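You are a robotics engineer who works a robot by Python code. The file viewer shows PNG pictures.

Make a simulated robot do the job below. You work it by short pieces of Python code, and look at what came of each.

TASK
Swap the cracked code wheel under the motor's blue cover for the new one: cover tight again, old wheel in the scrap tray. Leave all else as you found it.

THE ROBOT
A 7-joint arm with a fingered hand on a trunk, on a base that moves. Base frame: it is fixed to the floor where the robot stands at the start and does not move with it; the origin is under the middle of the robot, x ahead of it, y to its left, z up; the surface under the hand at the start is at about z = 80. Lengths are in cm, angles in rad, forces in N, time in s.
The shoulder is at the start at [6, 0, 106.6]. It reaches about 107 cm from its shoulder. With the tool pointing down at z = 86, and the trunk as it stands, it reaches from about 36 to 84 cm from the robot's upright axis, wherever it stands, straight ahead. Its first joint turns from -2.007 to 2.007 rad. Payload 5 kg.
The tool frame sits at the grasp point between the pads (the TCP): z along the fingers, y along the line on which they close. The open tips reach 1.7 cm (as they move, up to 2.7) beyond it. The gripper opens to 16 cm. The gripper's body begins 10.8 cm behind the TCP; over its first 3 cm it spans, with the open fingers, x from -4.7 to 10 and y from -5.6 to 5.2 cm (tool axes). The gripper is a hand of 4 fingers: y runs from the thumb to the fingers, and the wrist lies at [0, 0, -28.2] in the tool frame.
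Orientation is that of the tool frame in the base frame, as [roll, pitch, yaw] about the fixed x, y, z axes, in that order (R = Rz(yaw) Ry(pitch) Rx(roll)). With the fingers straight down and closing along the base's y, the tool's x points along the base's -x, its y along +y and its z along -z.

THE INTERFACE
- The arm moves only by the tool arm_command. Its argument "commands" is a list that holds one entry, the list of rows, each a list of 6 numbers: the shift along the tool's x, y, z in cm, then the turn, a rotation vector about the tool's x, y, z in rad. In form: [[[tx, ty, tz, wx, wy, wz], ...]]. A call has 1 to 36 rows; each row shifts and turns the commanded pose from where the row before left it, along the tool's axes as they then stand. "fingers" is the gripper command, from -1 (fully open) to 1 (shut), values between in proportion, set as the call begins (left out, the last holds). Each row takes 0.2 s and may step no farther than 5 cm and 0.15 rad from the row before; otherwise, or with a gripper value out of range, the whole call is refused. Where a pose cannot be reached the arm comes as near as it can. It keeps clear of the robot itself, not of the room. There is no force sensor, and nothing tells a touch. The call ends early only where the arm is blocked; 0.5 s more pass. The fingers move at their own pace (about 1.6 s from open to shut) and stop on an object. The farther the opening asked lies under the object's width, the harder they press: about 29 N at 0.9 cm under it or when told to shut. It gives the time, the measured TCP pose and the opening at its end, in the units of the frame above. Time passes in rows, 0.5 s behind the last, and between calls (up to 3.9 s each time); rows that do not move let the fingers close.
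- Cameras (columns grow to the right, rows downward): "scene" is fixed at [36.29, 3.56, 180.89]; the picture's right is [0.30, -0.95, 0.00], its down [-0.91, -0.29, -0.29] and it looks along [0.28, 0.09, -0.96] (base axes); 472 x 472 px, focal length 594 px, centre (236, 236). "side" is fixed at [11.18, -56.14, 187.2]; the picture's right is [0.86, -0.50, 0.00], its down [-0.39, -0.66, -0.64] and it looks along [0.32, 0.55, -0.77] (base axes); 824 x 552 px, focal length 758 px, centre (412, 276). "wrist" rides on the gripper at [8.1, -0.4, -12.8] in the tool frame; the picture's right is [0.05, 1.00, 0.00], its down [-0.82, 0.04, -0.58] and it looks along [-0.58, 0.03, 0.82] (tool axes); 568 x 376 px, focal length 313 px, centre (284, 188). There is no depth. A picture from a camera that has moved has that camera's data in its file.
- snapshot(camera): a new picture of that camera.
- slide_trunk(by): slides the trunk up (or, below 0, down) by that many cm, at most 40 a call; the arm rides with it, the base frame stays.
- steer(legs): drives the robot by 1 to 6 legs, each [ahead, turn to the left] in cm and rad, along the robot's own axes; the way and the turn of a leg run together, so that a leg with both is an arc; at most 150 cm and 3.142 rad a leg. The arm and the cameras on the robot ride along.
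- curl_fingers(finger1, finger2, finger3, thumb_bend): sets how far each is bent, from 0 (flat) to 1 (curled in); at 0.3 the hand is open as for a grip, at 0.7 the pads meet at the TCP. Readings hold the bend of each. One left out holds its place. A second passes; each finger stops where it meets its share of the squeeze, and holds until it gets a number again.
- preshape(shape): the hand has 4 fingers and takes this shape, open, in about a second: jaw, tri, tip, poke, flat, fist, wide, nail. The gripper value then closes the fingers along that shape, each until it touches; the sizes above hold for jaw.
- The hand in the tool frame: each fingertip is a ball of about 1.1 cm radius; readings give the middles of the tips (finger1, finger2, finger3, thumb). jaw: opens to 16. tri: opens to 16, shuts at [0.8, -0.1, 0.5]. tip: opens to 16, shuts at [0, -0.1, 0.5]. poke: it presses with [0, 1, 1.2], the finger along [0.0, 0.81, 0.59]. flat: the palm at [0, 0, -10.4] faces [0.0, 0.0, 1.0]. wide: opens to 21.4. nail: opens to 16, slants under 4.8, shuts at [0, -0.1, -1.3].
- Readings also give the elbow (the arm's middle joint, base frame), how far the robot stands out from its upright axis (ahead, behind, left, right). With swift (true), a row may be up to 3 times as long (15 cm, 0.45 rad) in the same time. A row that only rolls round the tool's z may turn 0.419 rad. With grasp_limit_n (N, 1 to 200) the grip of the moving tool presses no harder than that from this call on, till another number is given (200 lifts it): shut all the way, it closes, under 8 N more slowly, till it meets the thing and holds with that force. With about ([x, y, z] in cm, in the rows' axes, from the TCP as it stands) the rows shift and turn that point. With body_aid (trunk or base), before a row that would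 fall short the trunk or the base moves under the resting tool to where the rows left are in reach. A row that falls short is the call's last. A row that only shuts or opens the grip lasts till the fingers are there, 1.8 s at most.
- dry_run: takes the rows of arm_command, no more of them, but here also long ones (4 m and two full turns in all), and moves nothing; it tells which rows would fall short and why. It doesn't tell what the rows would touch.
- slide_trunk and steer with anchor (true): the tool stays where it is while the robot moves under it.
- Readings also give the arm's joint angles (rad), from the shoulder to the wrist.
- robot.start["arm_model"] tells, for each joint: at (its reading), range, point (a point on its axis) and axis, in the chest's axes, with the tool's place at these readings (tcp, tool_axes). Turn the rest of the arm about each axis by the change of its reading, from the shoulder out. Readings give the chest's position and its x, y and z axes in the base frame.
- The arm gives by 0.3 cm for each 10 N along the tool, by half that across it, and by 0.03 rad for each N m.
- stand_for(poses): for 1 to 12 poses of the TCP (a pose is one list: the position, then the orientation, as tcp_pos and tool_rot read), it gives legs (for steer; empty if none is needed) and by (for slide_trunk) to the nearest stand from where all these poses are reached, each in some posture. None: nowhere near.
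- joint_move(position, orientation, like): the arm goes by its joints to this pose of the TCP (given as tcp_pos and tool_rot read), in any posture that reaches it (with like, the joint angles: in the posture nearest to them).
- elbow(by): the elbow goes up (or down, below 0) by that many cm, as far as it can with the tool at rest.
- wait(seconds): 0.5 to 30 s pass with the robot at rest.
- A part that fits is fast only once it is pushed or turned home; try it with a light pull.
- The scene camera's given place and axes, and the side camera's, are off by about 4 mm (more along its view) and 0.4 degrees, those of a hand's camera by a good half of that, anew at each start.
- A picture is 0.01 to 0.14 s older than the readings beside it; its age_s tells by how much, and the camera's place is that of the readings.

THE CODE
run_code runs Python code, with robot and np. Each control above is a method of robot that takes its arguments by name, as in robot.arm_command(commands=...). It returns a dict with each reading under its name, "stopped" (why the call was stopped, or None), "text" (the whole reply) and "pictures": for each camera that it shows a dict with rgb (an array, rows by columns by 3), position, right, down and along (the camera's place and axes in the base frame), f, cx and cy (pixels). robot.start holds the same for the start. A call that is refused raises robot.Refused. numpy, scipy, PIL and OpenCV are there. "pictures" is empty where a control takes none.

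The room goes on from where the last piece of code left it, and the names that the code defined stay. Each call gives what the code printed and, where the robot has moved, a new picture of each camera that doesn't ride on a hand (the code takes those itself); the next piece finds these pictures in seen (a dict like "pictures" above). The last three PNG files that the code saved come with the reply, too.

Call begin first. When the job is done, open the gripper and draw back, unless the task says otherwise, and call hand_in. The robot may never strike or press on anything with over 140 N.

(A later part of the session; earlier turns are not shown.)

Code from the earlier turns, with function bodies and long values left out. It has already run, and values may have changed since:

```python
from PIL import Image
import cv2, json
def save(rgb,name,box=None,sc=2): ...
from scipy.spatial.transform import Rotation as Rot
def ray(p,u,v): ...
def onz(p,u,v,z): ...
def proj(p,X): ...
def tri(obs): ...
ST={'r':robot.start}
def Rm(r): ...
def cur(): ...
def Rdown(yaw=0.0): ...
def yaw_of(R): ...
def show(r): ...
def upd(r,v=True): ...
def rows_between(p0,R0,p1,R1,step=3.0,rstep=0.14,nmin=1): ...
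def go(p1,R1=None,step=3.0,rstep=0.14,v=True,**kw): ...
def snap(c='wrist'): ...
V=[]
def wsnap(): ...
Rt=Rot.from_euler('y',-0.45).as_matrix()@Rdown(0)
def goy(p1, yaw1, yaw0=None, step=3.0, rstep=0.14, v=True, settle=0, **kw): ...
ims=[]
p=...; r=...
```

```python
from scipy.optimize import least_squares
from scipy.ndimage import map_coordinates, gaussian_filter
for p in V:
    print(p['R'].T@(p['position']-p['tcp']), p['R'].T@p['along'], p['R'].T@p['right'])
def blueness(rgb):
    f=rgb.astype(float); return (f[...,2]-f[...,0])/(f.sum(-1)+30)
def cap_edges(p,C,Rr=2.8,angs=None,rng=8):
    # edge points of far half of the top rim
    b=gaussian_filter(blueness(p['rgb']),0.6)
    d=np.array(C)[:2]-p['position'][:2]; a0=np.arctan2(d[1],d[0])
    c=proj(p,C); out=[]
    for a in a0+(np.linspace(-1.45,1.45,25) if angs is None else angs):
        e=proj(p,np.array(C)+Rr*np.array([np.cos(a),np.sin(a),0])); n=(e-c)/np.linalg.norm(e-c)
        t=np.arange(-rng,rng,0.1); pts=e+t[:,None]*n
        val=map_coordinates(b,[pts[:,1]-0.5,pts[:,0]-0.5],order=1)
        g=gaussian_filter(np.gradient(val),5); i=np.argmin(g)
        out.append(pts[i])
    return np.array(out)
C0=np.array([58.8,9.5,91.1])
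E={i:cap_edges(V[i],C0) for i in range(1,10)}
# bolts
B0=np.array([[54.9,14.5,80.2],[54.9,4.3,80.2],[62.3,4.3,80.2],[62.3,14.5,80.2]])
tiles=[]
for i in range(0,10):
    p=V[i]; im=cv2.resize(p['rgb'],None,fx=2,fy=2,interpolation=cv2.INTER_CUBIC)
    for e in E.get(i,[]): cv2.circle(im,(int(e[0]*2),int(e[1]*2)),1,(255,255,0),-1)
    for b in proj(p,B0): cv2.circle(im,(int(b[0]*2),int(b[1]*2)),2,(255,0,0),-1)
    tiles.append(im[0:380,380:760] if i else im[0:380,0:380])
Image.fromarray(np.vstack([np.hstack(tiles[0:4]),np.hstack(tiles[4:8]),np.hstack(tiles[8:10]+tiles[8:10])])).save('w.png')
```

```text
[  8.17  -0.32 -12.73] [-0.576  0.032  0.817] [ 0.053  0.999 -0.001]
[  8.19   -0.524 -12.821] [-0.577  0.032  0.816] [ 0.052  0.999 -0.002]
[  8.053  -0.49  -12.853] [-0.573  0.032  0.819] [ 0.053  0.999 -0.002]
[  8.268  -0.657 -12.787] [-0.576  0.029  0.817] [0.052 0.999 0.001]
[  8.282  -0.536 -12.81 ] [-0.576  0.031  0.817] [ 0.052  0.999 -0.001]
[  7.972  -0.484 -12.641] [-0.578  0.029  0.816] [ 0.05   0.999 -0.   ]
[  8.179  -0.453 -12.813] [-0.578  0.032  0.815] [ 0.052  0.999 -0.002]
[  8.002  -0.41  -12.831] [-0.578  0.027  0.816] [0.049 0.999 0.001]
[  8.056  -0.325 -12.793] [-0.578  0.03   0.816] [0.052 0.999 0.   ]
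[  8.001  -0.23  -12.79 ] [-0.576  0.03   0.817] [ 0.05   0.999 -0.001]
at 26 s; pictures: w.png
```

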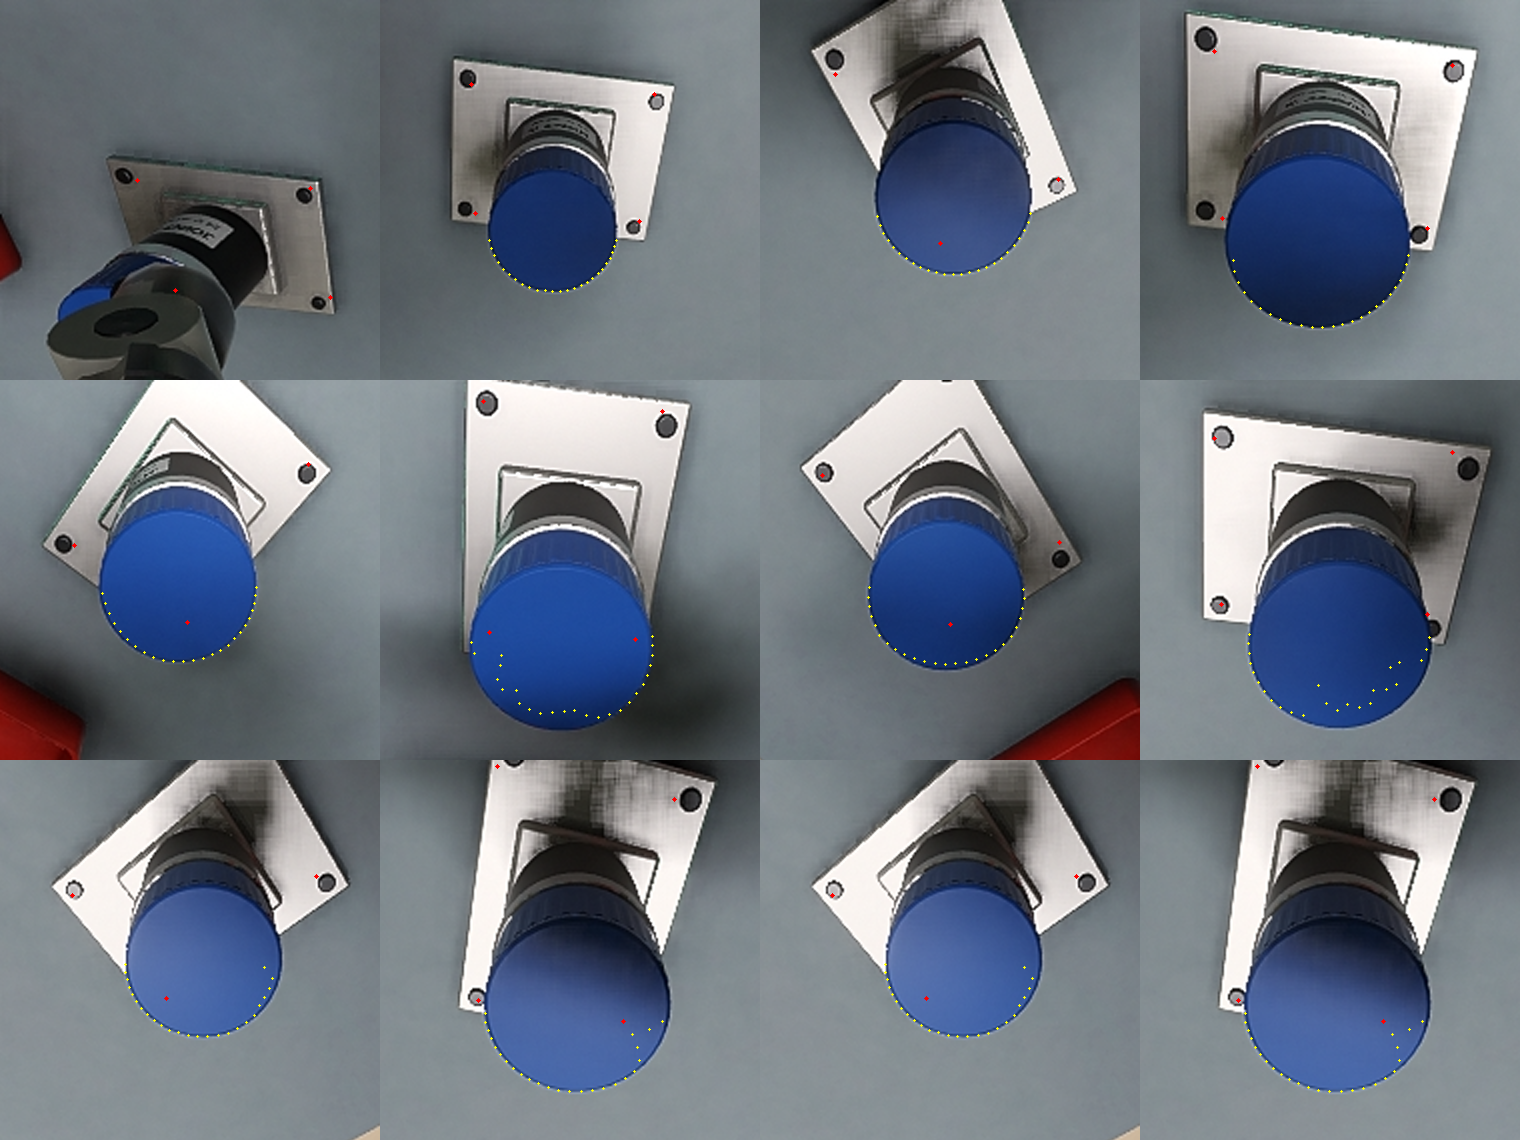

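```python
E={i:cap_edges(V[i],[58.8,9.2,91.3],rng=14) for i in range(1,10)}
def T(i,x,y):
    col,row=i%4,i//4
    return ((x-380*col+(380 if i else 0))/2,(y-380*row)/2)
# bolt idx: 0 (-x,+y) 1 (-x,-y) 2 (+x,-y) 3(+x,+y)
BO=[(0,0,304,195),(0,1,124,176),(0,3,318,302.5),
(1,0,656.5,101.5),(1,1,468,78),(1,2,465,208.5),(1,3,633.5,227),
(2,2,834.5,59.5),(2,0,1056.5,185.5),
(3,0,1453.5,70.5),(3,1,1206,38.5),(3,2,1205.5,210),(3,3,1419,234.5),
(4,1,64,544),(4,3,307,473.5),
(5,0,487,403),(5,3,666.5,425.5),
(6,0,823.5,472),(6,2,1060.5,558.5),
(7,3,1222.5,437),(7,2,1468,468.5),(7,0,1219.5,605),
(8,3,75,889.5),(8,1,326.5,882.5),
(9,1,690.5,799),(9,3,477,997)]
BO=[(i,k,*T(i,x+0.5,y+0.5)) for i,k,x,y in BO]
def corr(p,c):
    Rc=np.stack([p['right'],p['down'],p['along']],1)
    R2=Rc@Rot.from_rotvec(c[3:6]).as_matrix()
    q=dict(p); q['position']=p['position']+Rc@c[:3]; q['right'],q['down'],q['along']=R2.T
    return q
def circ_res(q,pts,C,Rr):
    out=[]
    for u,v in pts:
        X=onz(q,u,v,C[2]); out.append((np.linalg.norm(X[:2]-C[:2])-Rr)*q['f']/((X-q['position'])@q['along']))
    return np.array(out)
def res(x,pv=False):
    c=x[:6];C=x[6:9];Rr=x[9];B=np.c_[x[10:18].reshape(4,2),np.full(4,x[18])]
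    Q=[corr(p,c) for p in V[:10]]
    if pv: Q=[corr(q,x[19+6*i:25+6*i]) for i,q in enumerate(Q)]
    o=[circ_res(Q[i],E[i],C,Rr)*0.4 for i in E]
    o+=[proj(Q[i],B[k])-[u,v] for i,k,u,v in BO]
    o+=[c[:3]/0.25*0.5,c[3:]/0.005*0.5]
    if pv: o+=[(x[19:].reshape(-1,6)/np.array([.1,.1,.1,.002,.002,.002])*0.3).ravel()]
    return np.concatenate(o)
x0=np.r_[np.zeros(6),C0,2.8,B0[:,:2].ravel(),80.2]
f=least_squares(res,x0,loss='soft_l1'); print(f.x, np.std(f.fun))
print(f.fun[225:225+2*len(BO)].reshape(-1,2).T)
f2=least_squares(lambda x:res(x,True),np.r_[f.x,np.zeros(60)],loss='soft_l1'); print(f2.x[:19], np.std(f2.fun)); print(f2.x[19:].reshape(-1,6))
```

```text
[ 0.053  0.092  0.136  0.    -0.002 -0.002 58.433  9.104 92.338  2.756 55.149 14.444 54.483  4.225 61.761  3.761 62.351 14.003 81.185] 0.33623922152533664
[[ 0.019 -0.261  0.029 -0.281 -0.266 -0.196 -0.209  0.109  0.308  0.761  1.155  0.837  0.769 -0.054 -0.391  0.051 -0.193  0.137 -0.25  -0.13  -0.269
  -0.044  0.002  0.174 -0.727 -0.847]
 [ 0.419 -0.319  0.352 -0.497 -0.67  -0.125 -0.528 -0.907 -0.9    0.75   0.368  0.757  0.04   0.349  0.903 -0.37  -0.388  0.828  0.616  0.154 -0.431
  -0.306  0.388  0.715 -0.491 -0.646]]
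[ 0.062  0.097  0.07  -0.001 -0.002 -0.002 58.441  9.11  92.412  2.756 55.142 14.446 54.533  4.23  61.732  3.787 62.36  14.004 81.339] 0.07082155263699821
[[ 0.007  0.032 -0.043 -0.    -0.     0.   ]
 [ 0.003 -0.014 -0.018  0.001 -0.    -0.001]
 [ 0.063 -0.045 -0.031  0.001 -0.    -0.   ]
 [ 0.06   0.037  0.033 -0.     0.001 -0.   ]
 [ 0.022  0.025  0.066 -0.001 -0.     0.   ]
 [ 0.005  0.008 -0.031  0.001 -0.    -0.   ]
 [-0.035  0.031  0.062 -0.001  0.     0.   ]
 [-0.032 -0.007  0.023  0.     0.     0.   ]
 [ 0.02   0.008 -0.008 -0.001 -0.001 -0.   ]
 [-0.086 -0.033 -0.021  0.    -0.     0.   ]]
at 26 s; pictures: none, as the robot has not moved
```

```python
CC=f2.x[:6].copy(); AX=f2.x[6:8].copy(); ZT=f2.x[8]
goy([58.44,9.11,106],-3.0,v=False)
def fw(w): return float(np.clip(1-w/8,-1,1))
def grip(w=None,val=None,n=1,v=True,**kw):
    r=robot.arm_command(commands=[[[0.]*6]*n],fingers=fw(w) if val is None else val,**kw); return upd(r,v)
ims=[]
for sh,ws in [('jaw',[8,5.5]),('tri',[5.5]),('tip',[3,1.4]),('nail',[1.4])]:
    upd(robot.preshape(shape=sh),False)
    for w in ws:
        r=grip(w,n=3,v=False); print(sh,w,r['gripper_width'],r['fingertips'],r['bend'],r['tcp_pos'])
        ims.append(snap()['rgb'])
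Image.fromarray(np.vstack([np.hstack(ims[i:i+2]) for i in range(0,6,2)])).save('w.png')
```

```text
jaw 8 7.86 [[3.08, 5.0, 0.62], [-0.03, 4.91, 0.58], [-2.99, 5.01, 0.65], [-0.03, -5.2, 0.34]] [0.5, 0.5, 0.5, 0.5] [58.4, 9.23, 106.11]
jaw 5.5 5.43 [[2.97, 3.78, 0.64], [0.0, 3.81, 0.65], [-3.03, 3.76, 0.65], [-0.06, -3.92, 0.45]] [0.56, 0.56, 0.56, 0.56] [58.4, 9.23, 106.11]
tri 5.5 5.41 [[3.03, 3.9, 0.56], [-0.01, 3.79, 0.66], [-2.99, 12.18, -1.25], [0.06, -4.11, 0.45]] [0.56, 0.56, 0.03, 0.56] [58.4, 9.23, 106.11]
tip 3 3.01 [[2.97, 12.23, -1.21], [-0.02, 2.49, 0.51], [-3.04, 12.46, -1.47], [0.02, -2.74, 0.4]] [0.03, 0.63, 0.02, 0.62] [58.4, 9.23, 106.11]
tip 1.4 1.46 [[2.95, 12.51, -1.47], [0.0, 1.76, 0.55], [-3.04, 12.46, -1.47], [-0.01, -2.03, 0.45]] [0.0, 0.67, 0.01, 0.66] [58.4, 9.23, 106.11]
nail 1.4 1.38 [[2.95, 12.51, -1.47], [0.0, 1.7, -1.24], [-3.0, 12.37, -1.54], [0.0, -2.02, -1.39]] [0.02, 0.72, 0.02, 0.57] [58.4, 9.23, 106.11]
at 48 s; pictures: scene, side, w.png
```

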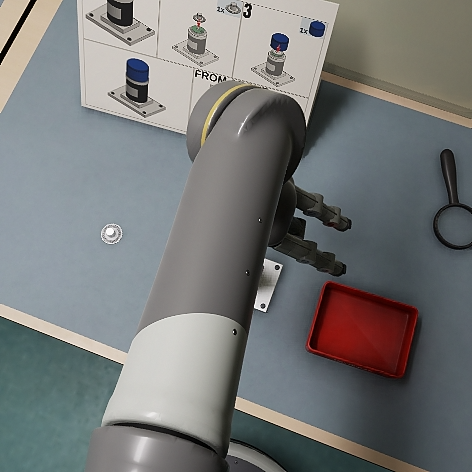

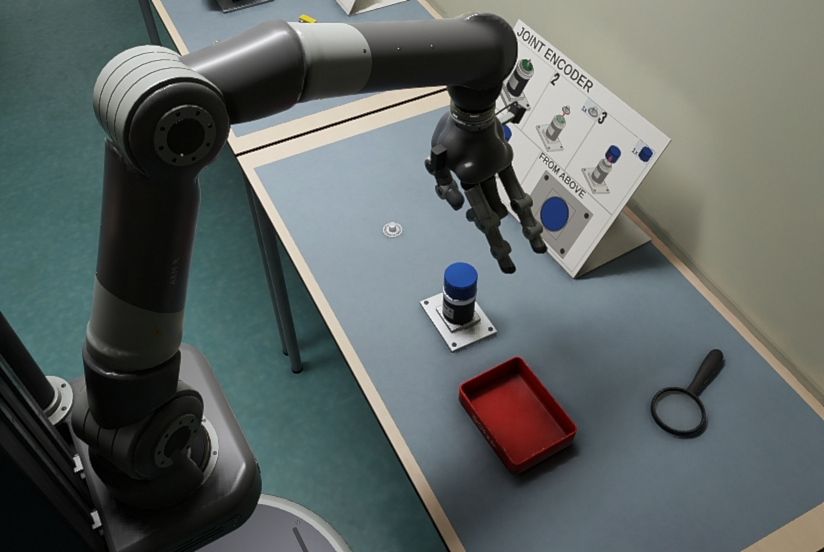

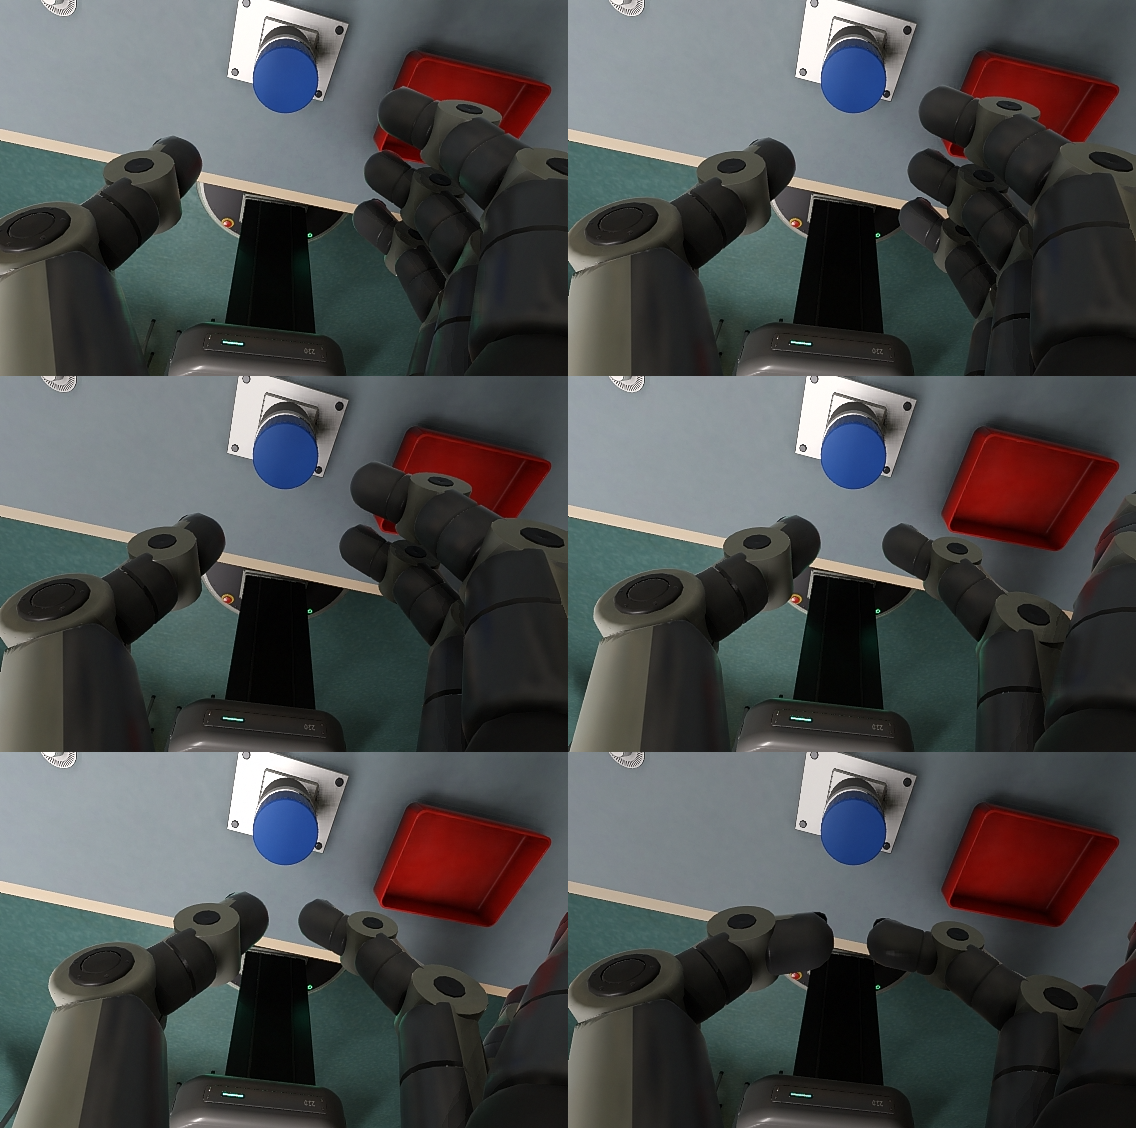

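```python
upd(robot.preshape(shape='jaw'),False)
def camR(p): return np.stack([p['right'],p['down'],p['along']],1)
MP=np.mean([p['R'].T@(p['position']-p['tcp']) for p in V],0)
MR=Rot.from_matrix([p['R'].T@camR(p) for p in V]).mean().as_matrix()
print(MP,MR)
def campose(p):
    R=Rot.from_matrix(camR(p)@MR.T).as_matrix(); return p['position']-R@MP,R
goy([58.4,20,104],-1.57,v=False)
Rt=Rot.from_euler('z',-1.57).as_matrix()@Rot.from_euler('y',-0.6).as_matrix()@Rdown(0)
r=go([58.4,16,94],Rt); upd(robot.wait(seconds=0.5),False)
p=wsnap(); print(campose(p)[0]); save(p['rgb'],'a.png',(134,38,434,338),4)
go([58.4,20,104],Rdown(-1.57),v=False)
goy([52,9.1,104],0,v=False)
Rt=Rot.from_euler('y',-0.6).as_matrix()@Rdown(0)
r=go([51.5,9.1,94],Rt); upd(robot.wait(seconds=0.5),False)
p=wsnap(); print(campose(p)[0]); save(p['rgb'],'b.png',(134,38,434,338),4)
```

```text
[  8.117  -0.443 -12.787] [[ 0.052 -0.815 -0.576]
 [ 0.999  0.042  0.03 ]
 [-0.001 -0.577  0.817]]
t 52.7 pos [58.37, 16.07, 94.03] yaw -1.574 zax [-0.007 -0.565 -0.825] w 15.99 stop None
   q [-0.677, 0.651, -0.192, 1.501, -0.881, 1.597, 0.202] bend [0.3, 0.3, 0.3, 0.29] 
   tips [[3.0, 8.97, 0.5], [0.03, 9.13, 0.61], [-3.0, 9.03, 0.7], [-0.03, -9.14, 0.41]]
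[58.492 15.962 93.885]
t 58.9 pos [51.57, 9.18, 93.82] yaw 0.005 zax [ 0.559 -0.005 -0.829] w 15.99 stop None
   q [-0.112, -0.016, 0.185, 2.478, -1.059, 0.227, -0.387] bend [0.3, 0.3, 0.3, 0.29] 
   tips [[3.0, 8.97, 0.5], [0.03, 9.13, 0.61], [-3.0, 9.03, 0.7], [-0.03, -9.14, 0.41]]
[51.45   8.914 93.947]
at 59 s; pictures: scene, side, a.png, b.png
```

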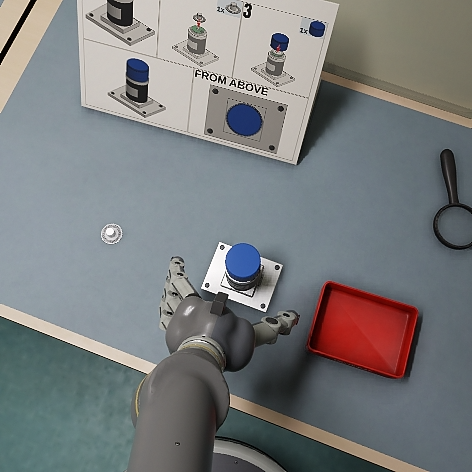

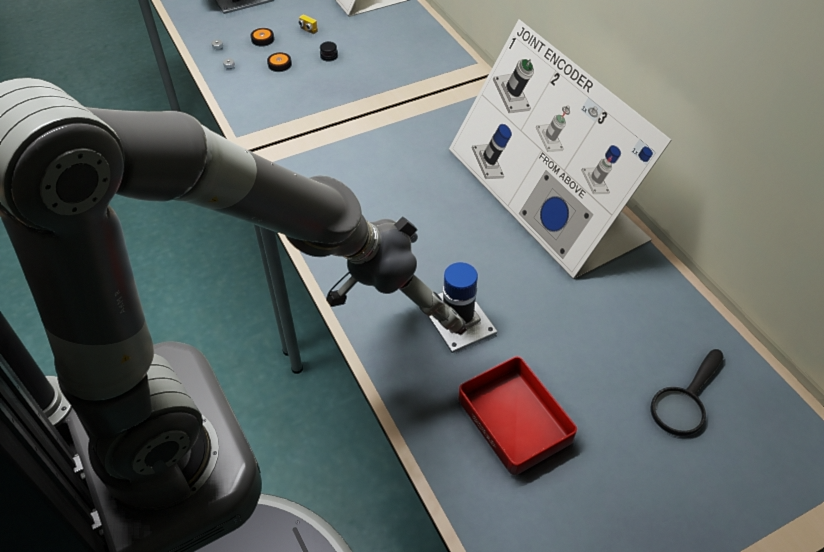

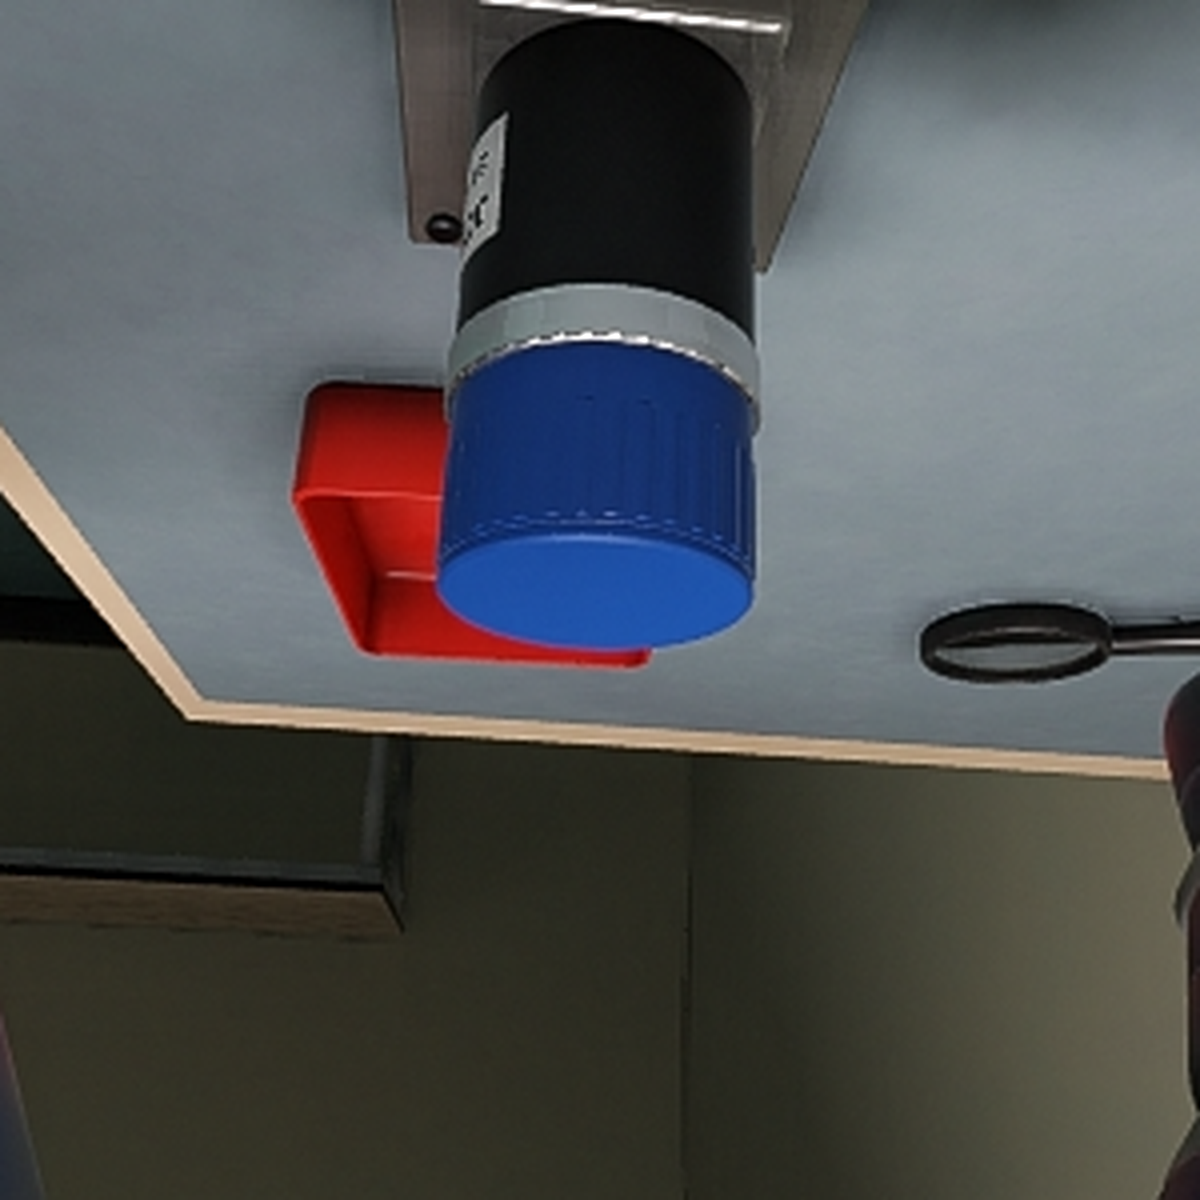

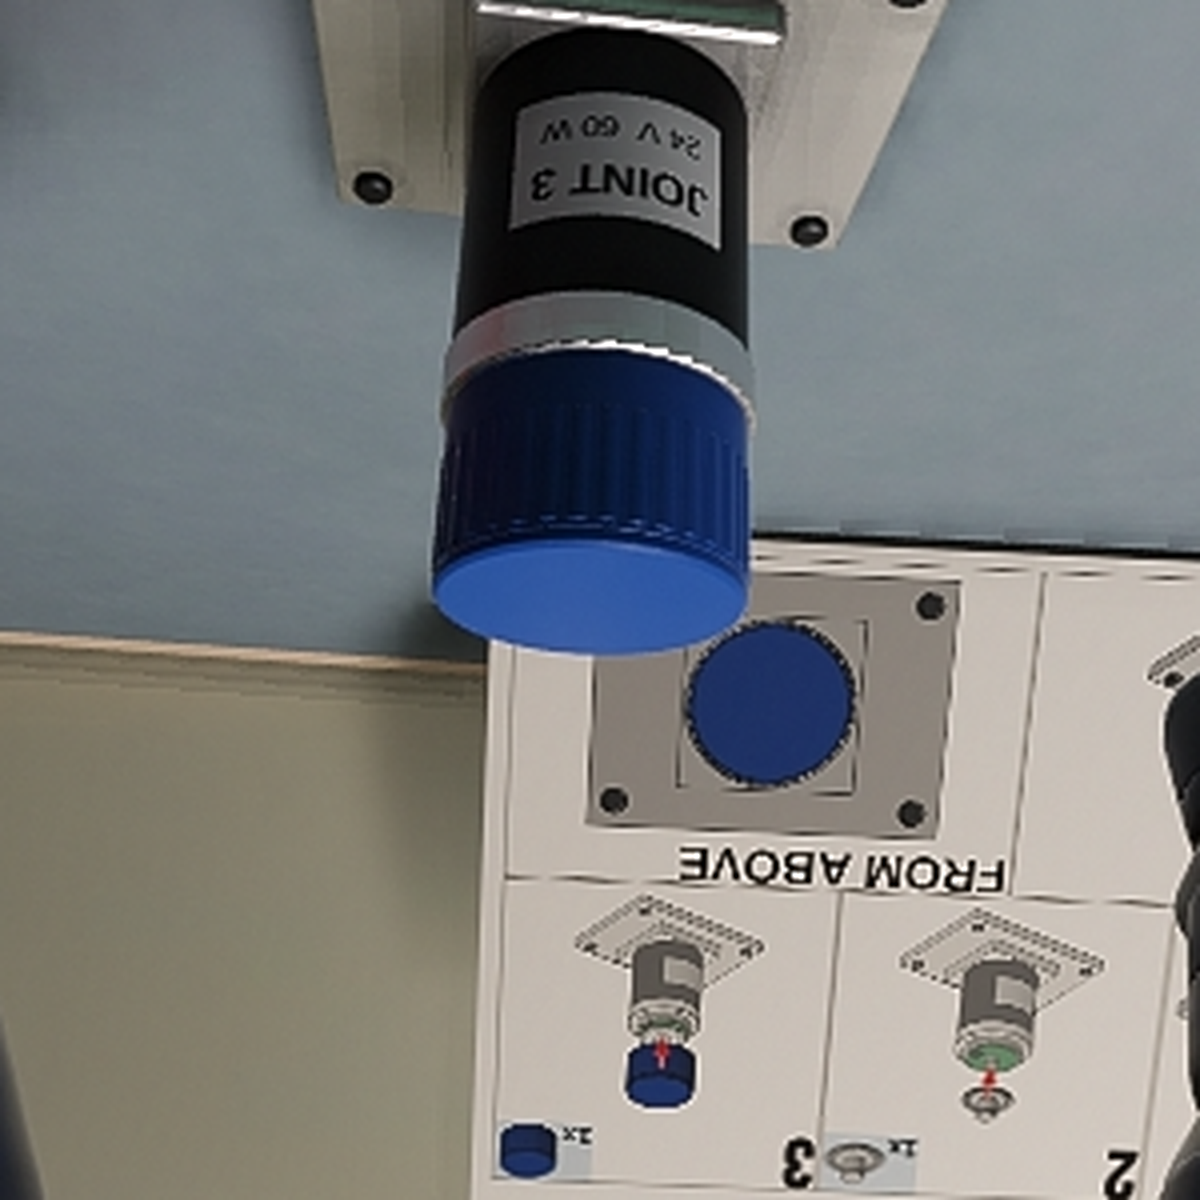

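```python
def U(x,y): return (134+x/4,38+y/4)
BO+=[(10,1,*U(443,228)),(11,2,*U(373,187)),(11,3,*U(809,230))]
E[10]=np.array([U(*a) for a in [(437,582),(596,650),(754,595),(500,633),(700,637)]])
E[11]=np.array([U(*a) for a in [(432,592),(592,656),(748,604),(500,641),(690,645)]])
NV=12
def res(x):
    c=x[:6];C=x[6:9];Rr=x[9];B=np.c_[x[10:18].reshape(4,2),np.full(4,x[18])]
    Q=[corr(corr(p,c),x[19+6*i:25+6*i]) for i,p in enumerate(V[:NV])]
    o=[circ_res(Q[i],E[i],C,Rr)*(0.4 if i<10 else 0.2) for i in E]
    o+=[proj(Q[i],B[k])-[u,v] for i,k,u,v in BO]
    o+=[c[:3]/0.25*0.3,c[3:]/0.005*0.3]
    o+=[(x[19:].reshape(-1,6)/np.array([.05,.05,.05,.001,.001,.001])*0.3).ravel()]
    return np.concatenate(o)
f3=least_squares(res,np.r_[f2.x,np.zeros(12)],loss='soft_l1'); print(f3.x[:19], np.std(f3.fun)); print(f3.x[19:].reshape(-1,6))
CC=f3.x[:6].copy(); AX=f3.x[6:8].copy(); ZT=f3.x[8]
def zcyl(q,u,v,Rr,C=None):
    C=AX if C is None else C
    o,d=ray(q,u,v); a=d[:2]@d[:2]; b=2*d[:2]@(o[:2]-C); c=(o[:2]-C)@(o[:2]-C)-Rr**2
    t=(-b-np.sqrt(b*b-4*a*c))/(2*a); return o+t*d
for i,pts in [(10,[(605,345,2.7),(605,335,2.85),(605,284,2.85),(598,533,2.72),(605,395,2.76)]),(11,[(600,351,2.7),(600,342,2.85),(600,291,2.85),(592,540,2.72)])]:
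    q=corr(V[i],CC)
    for x,y,Rr in pts: print(i,x,y,zcyl(q,*U(x,y),Rr))
go([52,9.1,104],Rdown(0),v=False)
goy([AX[0],AX[1],102],0)
```

```text
[ 0.061 -0.019  0.421  0.003 -0.002 -0.003 58.45   9.096 92.05   2.751 55.133 14.45  54.531  4.192 61.755  3.75  62.38  14.01  80.806] 0.10758839469691382
[[ 0.014  0.012 -0.014 -0.    -0.     0.   ]
 [-0.016 -0.003 -0.018  0.    -0.    -0.   ]
 [ 0.036 -0.054 -0.022  0.001  0.    -0.   ]
 [ 0.049  0.029  0.022 -0.     0.001  0.   ]
 [ 0.012  0.038  0.046 -0.001 -0.     0.   ]
 [ 0.008 -0.001 -0.033  0.     0.    -0.   ]
 [-0.018  0.034  0.039 -0.001 -0.     0.   ]
 [-0.017 -0.024  0.005  0.     0.     0.   ]
 [ 0.013 -0.     0.001 -0.    -0.    -0.   ]
 [-0.089 -0.053 -0.022  0.001 -0.001 -0.   ]
 [-0.078  0.037 -0.003 -0.    -0.001 -0.   ]
 [ 0.083 -0.019  0.017  0.     0.001  0.   ]]
10 605 345 [58.543 11.794 88.571]
10 605 335 [58.534 11.945 88.477]
10 605 284 [58.5   11.945 87.498]
10 598 533 [58.551 11.814 91.94 ]
10 605 395 [58.574 11.853 89.537]
11 600 351 [55.756  8.915 88.634]
11 600 342 [55.607  8.906 88.557]
11 600 291 [55.609  8.87  87.569]
11 592 540 [55.736  8.915 92.043]
t 63.4 pos [58.27, 9.1, 101.77] yaw -0.002 zax [-0.002 -0.002 -1.   ] w 15.99 stop None
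   q [-0.11, 0.312, 0.075, 1.672, -0.414, 1.37, -1.766] bend [0.3, 0.3, 0.3, 0.29] 
   tips [[3.0, 8.97, 0.5], [0.03, 9.13, 0.61], [-3.0, 9.03, 0.7], [-0.03, -9.14, 0.41]]
at 63 s; pictures: scene, side
```

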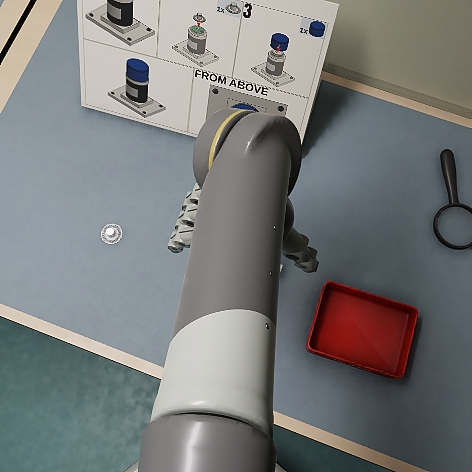

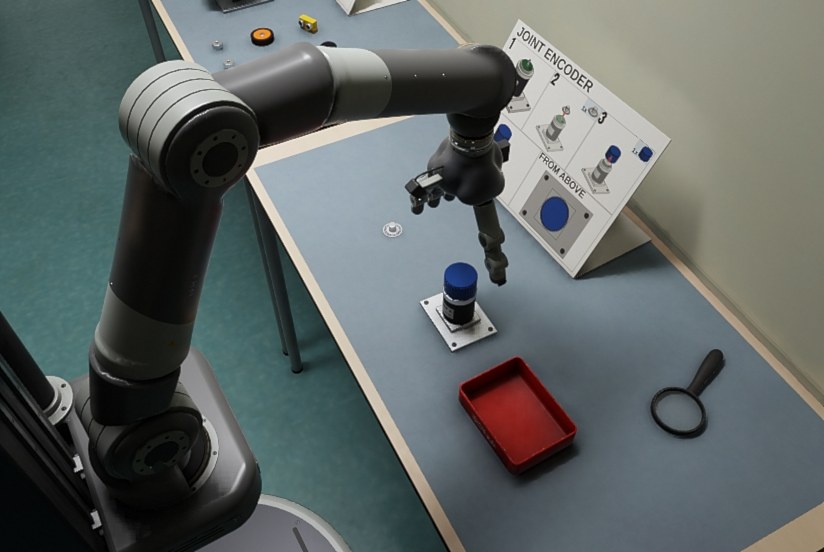

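```python
def meas():
    p=snap(); return campose(p)
CMD={}
def sync():
    CMD['p'],CMD['R']=meas()
    y=yaw_of(CMD['R']); CMD['yaw']=y+2*np.pi*np.round((ST.get('yaw',0)-y)/(2*np.pi))
LOG=[]
def report(v=True):
    p=dict(snap()); p['tcp'],p['R']=cur(); p['cmd']=(CMD['p'].copy(),CMD['R'].copy()); LOG.append(p)
    pm,Rq=campose(p); r=ST['r']
    if v: print('cmd',CMD['p'],'yaw %.3f'%CMD['yaw'],'| cam-cmd',pm-CMD['p'],Rot.from_matrix(Rq@CMD['R'].T).as_rotvec(),'| read-cmd',p['tcp']-CMD['p'],'| w',r['gripper_width'],'q7',r['joint angles'][6],r['stopped'])
    return p
def path(poses,settle=2,v=True,**kw):
    rows=[];pp,RR=CMD['p'],CMD['R']
    for pn,Rn in poses:
        rows.append([float(x) for x in list(RR.T@(pn-pp))+list(Rot.from_matrix(RR.T@Rn).as_rotvec())]); pp,RR=pn,Rn
    rows+=[[0.]*6]*settle
    for i in range(0,len(rows),36):
        r=robot.arm_command(commands=[rows[i:i+36]],**kw); upd(r,False)
        if r['stopped']:
            print('STOPPED',r['text']); sync(); return report(v)
    CMD['p'],CMD['R']=pp.copy(),RR.copy()
    return report(v)
def mv(p1=None,yaw=None,step=2.5,rstep=0.14,R1=None,**kw):
    p0=CMD['p']; y0=CMD['yaw']; p1=p0.copy() if p1 is None else np.array(p1,float); y1=y0 if yaw is None else yaw
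    # tilt part, expressed in tool frame
    t0=Rot.from_matrix(Rdown(y0).T@CMD['R']).as_rotvec(); t1=np.zeros(3) if R1 is None else Rot.from_matrix(Rdown(y1).T@R1).as_rotvec()
    n=int(max(1,np.ceil(np.linalg.norm(p1-p0)/step),np.ceil((abs(y1-y0)+np.linalg.norm(t1-t0))/rstep)))
    poses=[(p0+(p1-p0)*i/n,Rdown(y0+(y1-y0)*i/n)@Rot.from_rotvec(t0+(t1-t0)*i/n).as_matrix()) for i in range(1,n+1)]
    CMD['yaw']=y1; ST['yaw']=y1
    return path(poses,**kw)
ST['yaw']=0; sync()
report()
for yaw,z in [(0,100),(-1,99),(-2,100),(-3,99),(-4,100),(-4.6,99),(-4.6,97)]:
    mv([*AX,z],yaw)
print(ST['r']['text'])
```

```text
cmd [ 58.337   8.984 102.082] yaw -0.001 | cam-cmd [0. 0. 0.] [0. 0. 0.] | read-cmd [-0.067  0.116 -0.312] | w 15.99 q7 -1.766 None
cmd [ 58.45    9.096 100.   ] yaw 0.000 | cam-cmd [ 0.08   0.092 -0.169] [-0.003  0.001 -0.   ] | read-cmd [ 0.01   0.104 -0.29 ] | w 15.99 q7 -1.742 None
cmd [58.45   9.096 99.   ] yaw -1.000 | cam-cmd [ 0.008 -0.021 -0.196] [-0.003 -0.003  0.002] | read-cmd [-0.01   0.084 -0.05 ] | w 15.99 q7 -0.791 None
cmd [ 58.45    9.096 100.   ] yaw -2.000 | cam-cmd [ 0.037 -0.093 -0.232] [-0.003  0.001 -0.002] | read-cmd [-0.01   0.174 -0.29 ] | w 15.99 q7 0.157 None
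cmd [58.45   9.096 99.   ] yaw -3.000 | cam-cmd [-0.132 -0.03  -0.084] [-0.001  0.     0.002] | read-cmd [ 0.05   0.094 -0.26 ] | w 15.99 q7 1.103 None
cmd [ 58.45    9.096 100.   ] yaw -4.000 | cam-cmd [-0.087  0.097 -0.081] [ 0.003 -0.001  0.001] | read-cmd [ 0.13   0.024 -0.18 ] | w 15.99 q7 2.012 None
cmd [58.45   9.096 99.   ] yaw -4.600 | cam-cmd [ 0.038  0.037 -0.062] [ 0.004 -0.001  0.   ] | read-cmd [ 0.09   0.174 -0.05 ] | w 15.99 q7 2.553 None
cmd [58.45   9.096 97.   ] yaw -4.600 | cam-cmd [-0.02   0.057 -0.041] [ 0.005 -0.     0.002] | read-cmd [-0.02   0.024 -0.25 ] | w 15.99 q7 2.553 None
t: 74.9
tcp_pos: [58.43, 9.12, 96.75]
tool_rot: [-3.14, 0.004, -1.458]
gripper_width: 15.99
shape: jaw
bend: [0.3, 0.3, 0.3, 0.29]
fingertips: [[3.0, 8.97, 0.5], [0.03, 9.13, 0.61], [-3.0, 9.03, 0.7], [-0.03, -9.14, 0.41]]
joint angles: [-0.777, 0.463, -0.775, 1.742, 0.007, 1.279, 2.553]
elbow: [22.0, 12.0, 140.03]
joints allow a turn about the tool's z of: [1.92, -6.109]
trunk travel left (down, up): [-67.5, 31.5]
robot x, y, heading: [0.16, -0.08, 0.001]
stands out: [69.4, 30.2, 34.5, 34.5]
chest position: [-0.1, 0.14, 106.65]
chest axes: [[1.0, 0.0, 0.0002], [0.0, 1.0, 0.0], [-0.0002, 0.0, 1.0]]
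at 75 s; pictures: scene, side
```

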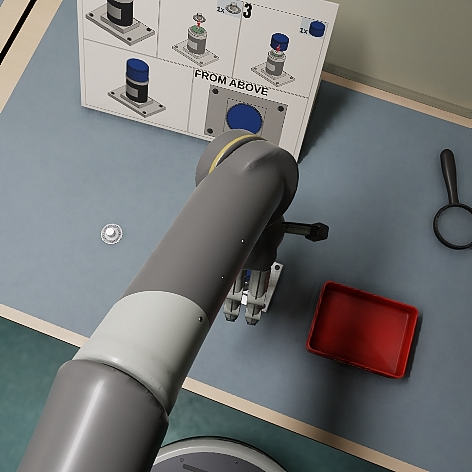

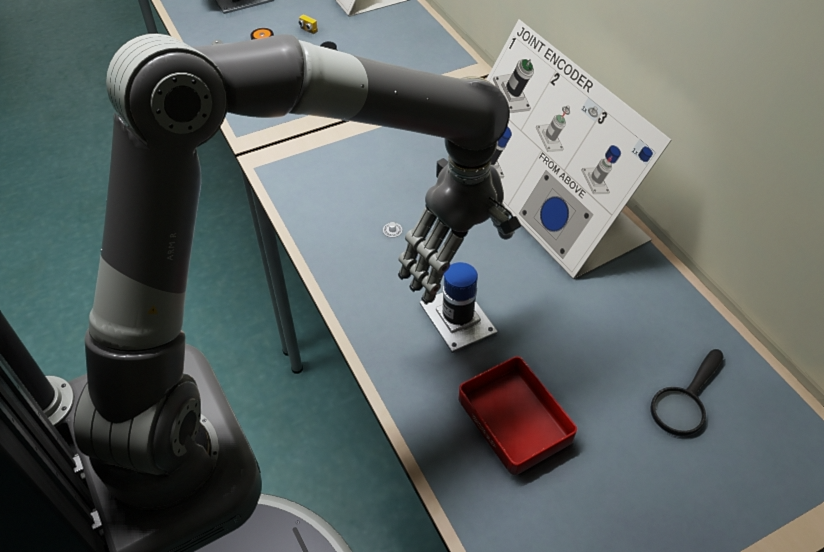

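```python
dp=np.mean([(campose(p)[0]+p['tcp'])/2-p['cmd'][0] for p in LOG[1:]],0)
dR=Rot.from_matrix([p['cmd'][1].T@campose(p)[1] for p in LOG[1:]]).mean()
print(dp,dR.as_rotvec())
CMD['p']=CMD['p']+dp; CMD['R']=CMD['R']@dR.as_matrix()
OFF=np.array([0,-0.1,0])
def at(xy,z,yaw,off=None):
    off=OFF if off is None else off
    o=Rdown(yaw)@np.array([off[0],off[1],0]); return np.array([xy[0]-o[0],xy[1]-o[1],z])
grip(8.5,n=2,v=False)
mv(at(AX,93.5,-4.6),-4.6)
p=mv(at(AX,91.0,-4.6),-4.6,step=1)
a=p['rgb']
grip(6.4,n=2)
r=grip(val=1,n=5)
p=report()
Image.fromarray(np.vstack([a,p['rgb']])).resize((1136,1504),Image.LANCZOS).save('w.png')
```

```text
[ 0.012  0.058 -0.16 ] [ 0.001 -0.002 -0.   ]
cmd [58.351  9.085 93.5  ] yaw -4.600 | cam-cmd [ 0.026 -0.021  0.046] [-0.005 -0.002  0.002] | read-cmd [-0.001  0.005 -0.16 ] | w 8.46 q7 2.56 None
cmd [58.351  9.085 91.   ] yaw -4.600 | cam-cmd [-0.098  0.041  0.046] [-0.005 -0.003  0.002] | read-cmd [ 0.079  0.035 -0.13 ] | w 8.46 q7 2.557 None
t 80.3 pos [58.44, 9.14, 90.89] yaw 1.684 zax [ 0.002 -0.007 -1.   ] w 6.3 stop None
   q [-0.754, 0.536, -0.74, 1.805, 0.119, 1.133, 2.557] bend [0.54, 0.54, 0.54, 0.54] 
   tips [[3.04, 4.18, 0.71], [0.02, 4.29, 0.55], [-2.96, 4.15, 0.65], [-0.03, -4.44, 0.39]]
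t 82.4 pos [58.43, 8.99, 90.81] yaw 1.686 zax [ 0.002 -0.007 -1.   ] w 3.86 stop None
   q [-0.752, 0.538, -0.738, 1.803, 0.119, 1.133, 2.553] bend [0.67, 0.58, 0.66, 0.57] 
   tips [[2.93, 1.71, 0.58], [0.08, 3.39, 0.62], [-3.01, 1.8, 0.63], [0.02, -3.71, 0.37]]
cmd [58.351  9.085 91.   ] yaw -4.600 | cam-cmd [-0.025 -0.058  0.006] [-0.003 -0.002  0.002] | read-cmd [ 0.079 -0.095 -0.19 ] | w 3.86 q7 2.553 None
at 82 s; pictures: scene, side, w.png
```

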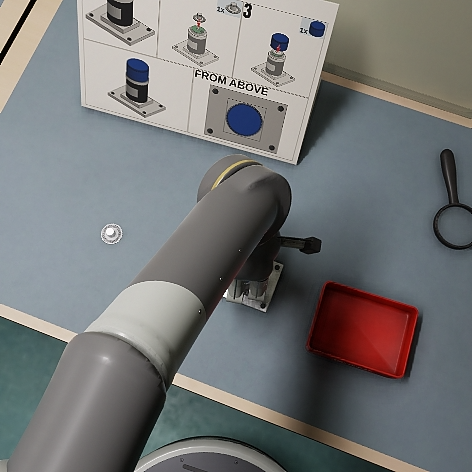

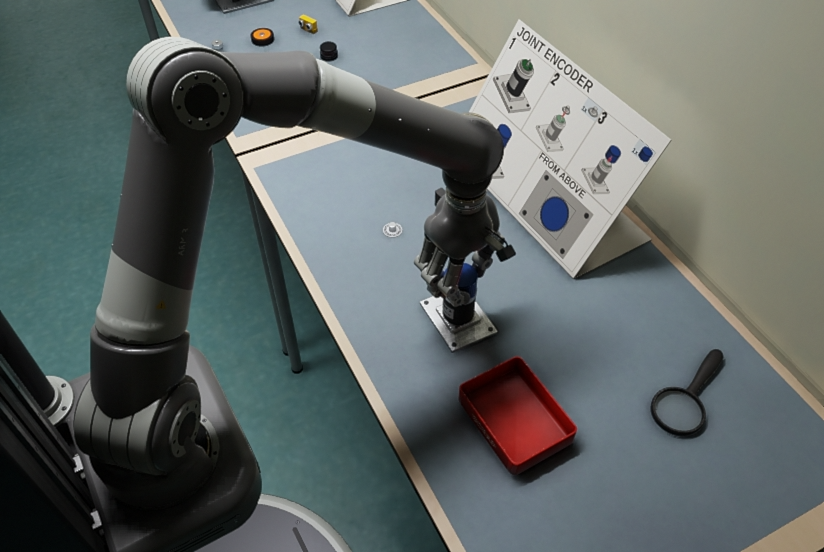

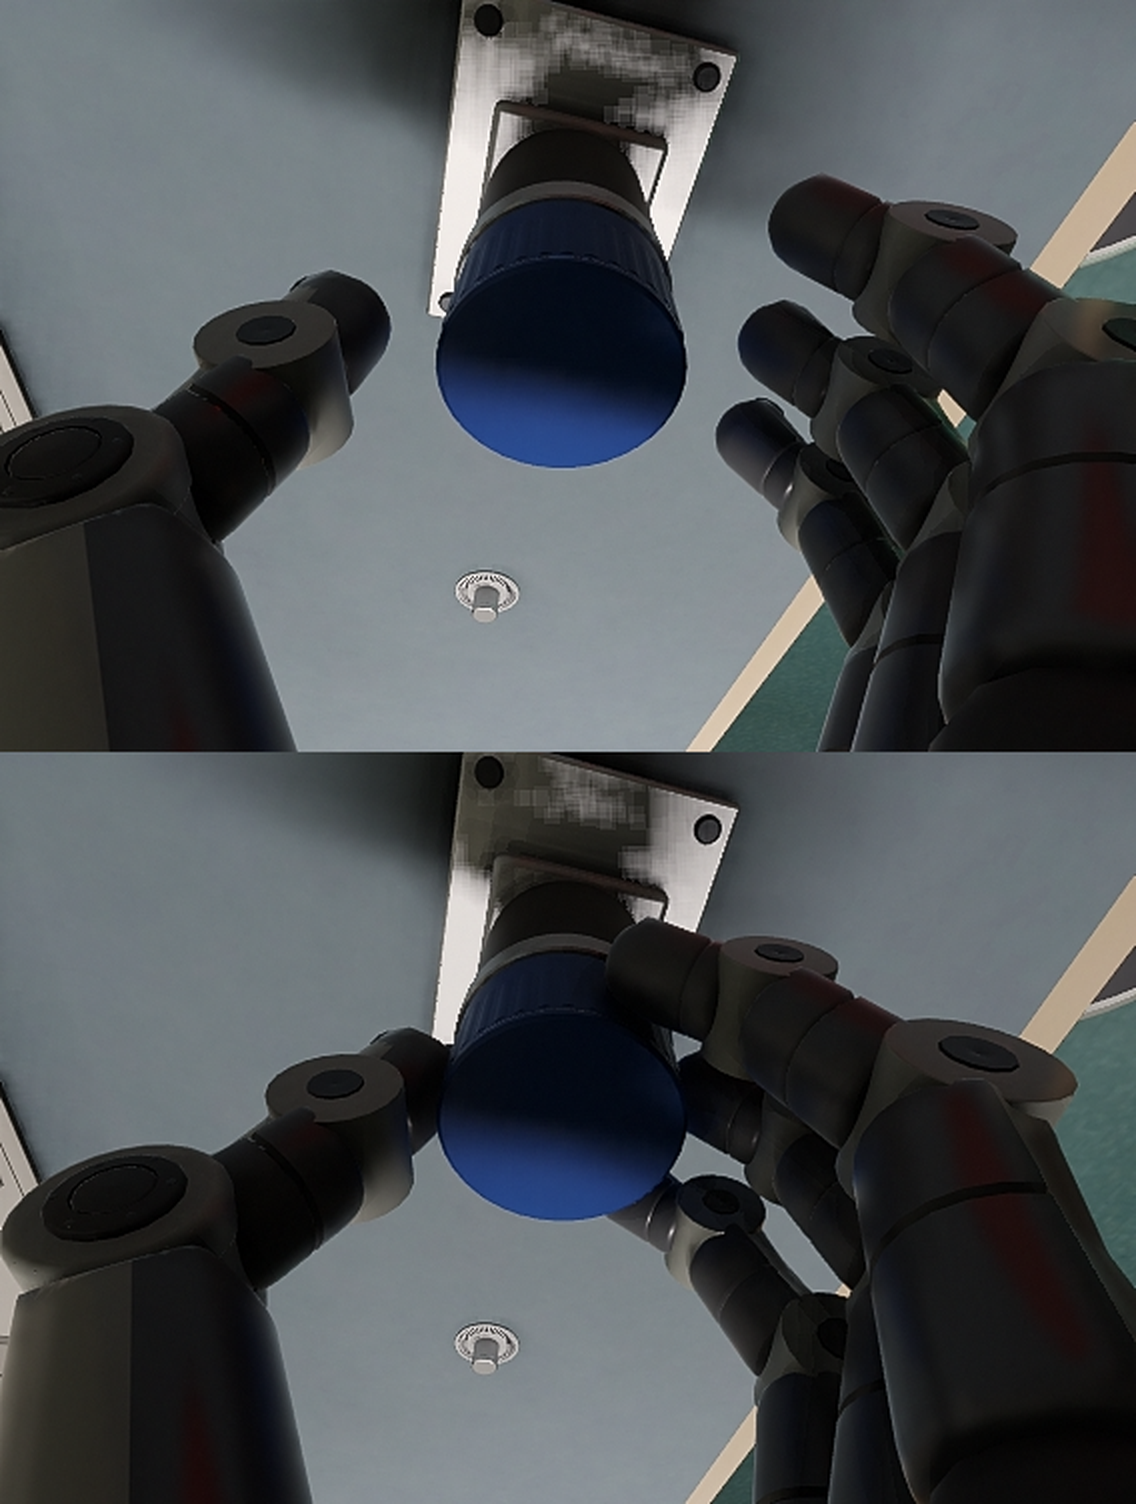

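```python
def enh(rgb,box,sc=4,g=0.55):
    a=(np.asarray(rgb)[box[1]:box[3],box[0]:box[2]]/255.)**g*255
    return cv2.resize(a.astype(np.uint8),None,fx=sc,fy=sc,interpolation=cv2.INTER_CUBIC)
def grid(ims,nc,name='w.png'):
    ims=list(ims)
    while len(ims)%nc: ims.append(np.zeros_like(ims[0]))
    Image.fromarray(np.vstack([np.hstack(ims[i:i+nc]) for i in range(0,len(ims),nc)])).save(name)
def screw(y1,z1,rstep=0.1,xy=None,**kw):
    xy=AX if xy is None else xy
    y0=CMD['yaw'];z0=CMD['p'][2]; n=int(max(1,np.ceil(abs(y1-y0)/rstep)))
    poses=[(at(xy,z0+(z1-z0)*i/n,y0+(y1-y0)*i/n),Rdown(y0+(y1-y0)*i/n)) for i in range(1,n+1)]
    CMD['yaw']=y1; ST['yaw']=y1
    return path(poses,**kw)
box=(205,60,365,240)
ims=[enh(p['rgb'],box,3)]
for y in [-4.52,-4.44,-4.3,-4.1,-3.6]:
    p=screw(y,91.0+0.04*(y+4.6),rstep=0.05); print('    ',ST['r']['fingertips']); ims.append(enh(p['rgb'],box,3))
grid(ims,3)
```

```text
cmd [58.352  9.077 91.003] yaw -4.520 | cam-cmd [-0.037 -0.044 -0.048] [-0.003  0.002 -0.007] | read-cmd [ 0.068 -0.087 -0.173] | w 3.83 q7 2.491 None
     [[3.1, 1.62, 0.57], [0.08, 3.39, 0.62], [-3.01, 1.69, 0.64], [0.02, -3.71, 0.37]]
cmd [58.354  9.069 91.006] yaw -4.440 | cam-cmd [-0.118  0.02  -0.133] [-0.001 -0.001 -0.004] | read-cmd [ 0.066 -0.089 -0.176] | w 3.82 q7 2.421 None
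     [[3.1, 1.62, 0.57], [0.08, 3.39, 0.62], [-3.01, 1.69, 0.64], [0.01, -3.84, 0.43]]
cmd [58.359  9.056 91.012] yaw -4.300 | cam-cmd [-0.043  0.031 -0.066] [-0.     0.001 -0.006] | read-cmd [ 0.081 -0.086 -0.182] | w 3.82 q7 2.3 None
     [[3.1, 1.62, 0.57], [0.08, 3.39, 0.62], [-3.01, 1.69, 0.64], [0.05, -3.73, 0.42]]
cmd [58.368  9.038 91.02 ] yaw -4.100 | cam-cmd [ 0.042 -0.131 -0.092] [-0.002 -0.003 -0.001] | read-cmd [ 0.092 -0.078 -0.18 ] | w 3.79 q7 2.126 None
     [[3.1, 1.62, 0.57], [0.08, 3.39, 0.62], [-3.01, 1.69, 0.64], [0.05, -3.73, 0.42]]
cmd [58.406  9.006 91.04 ] yaw -3.600 | cam-cmd [-0.053  0.037 -0.035] [-0.006 -0.003 -0.005] | read-cmd [ 0.134 -0.006 -0.12 ] | w 3.74 q7 1.696 None
     [[3.1, 1.62, 0.57], [0.08, 3.39, 0.62], [-3.01, 1.69, 0.64], [0.05, -3.73, 0.42]]
at 89 s; pictures: scene, side, w.png
```

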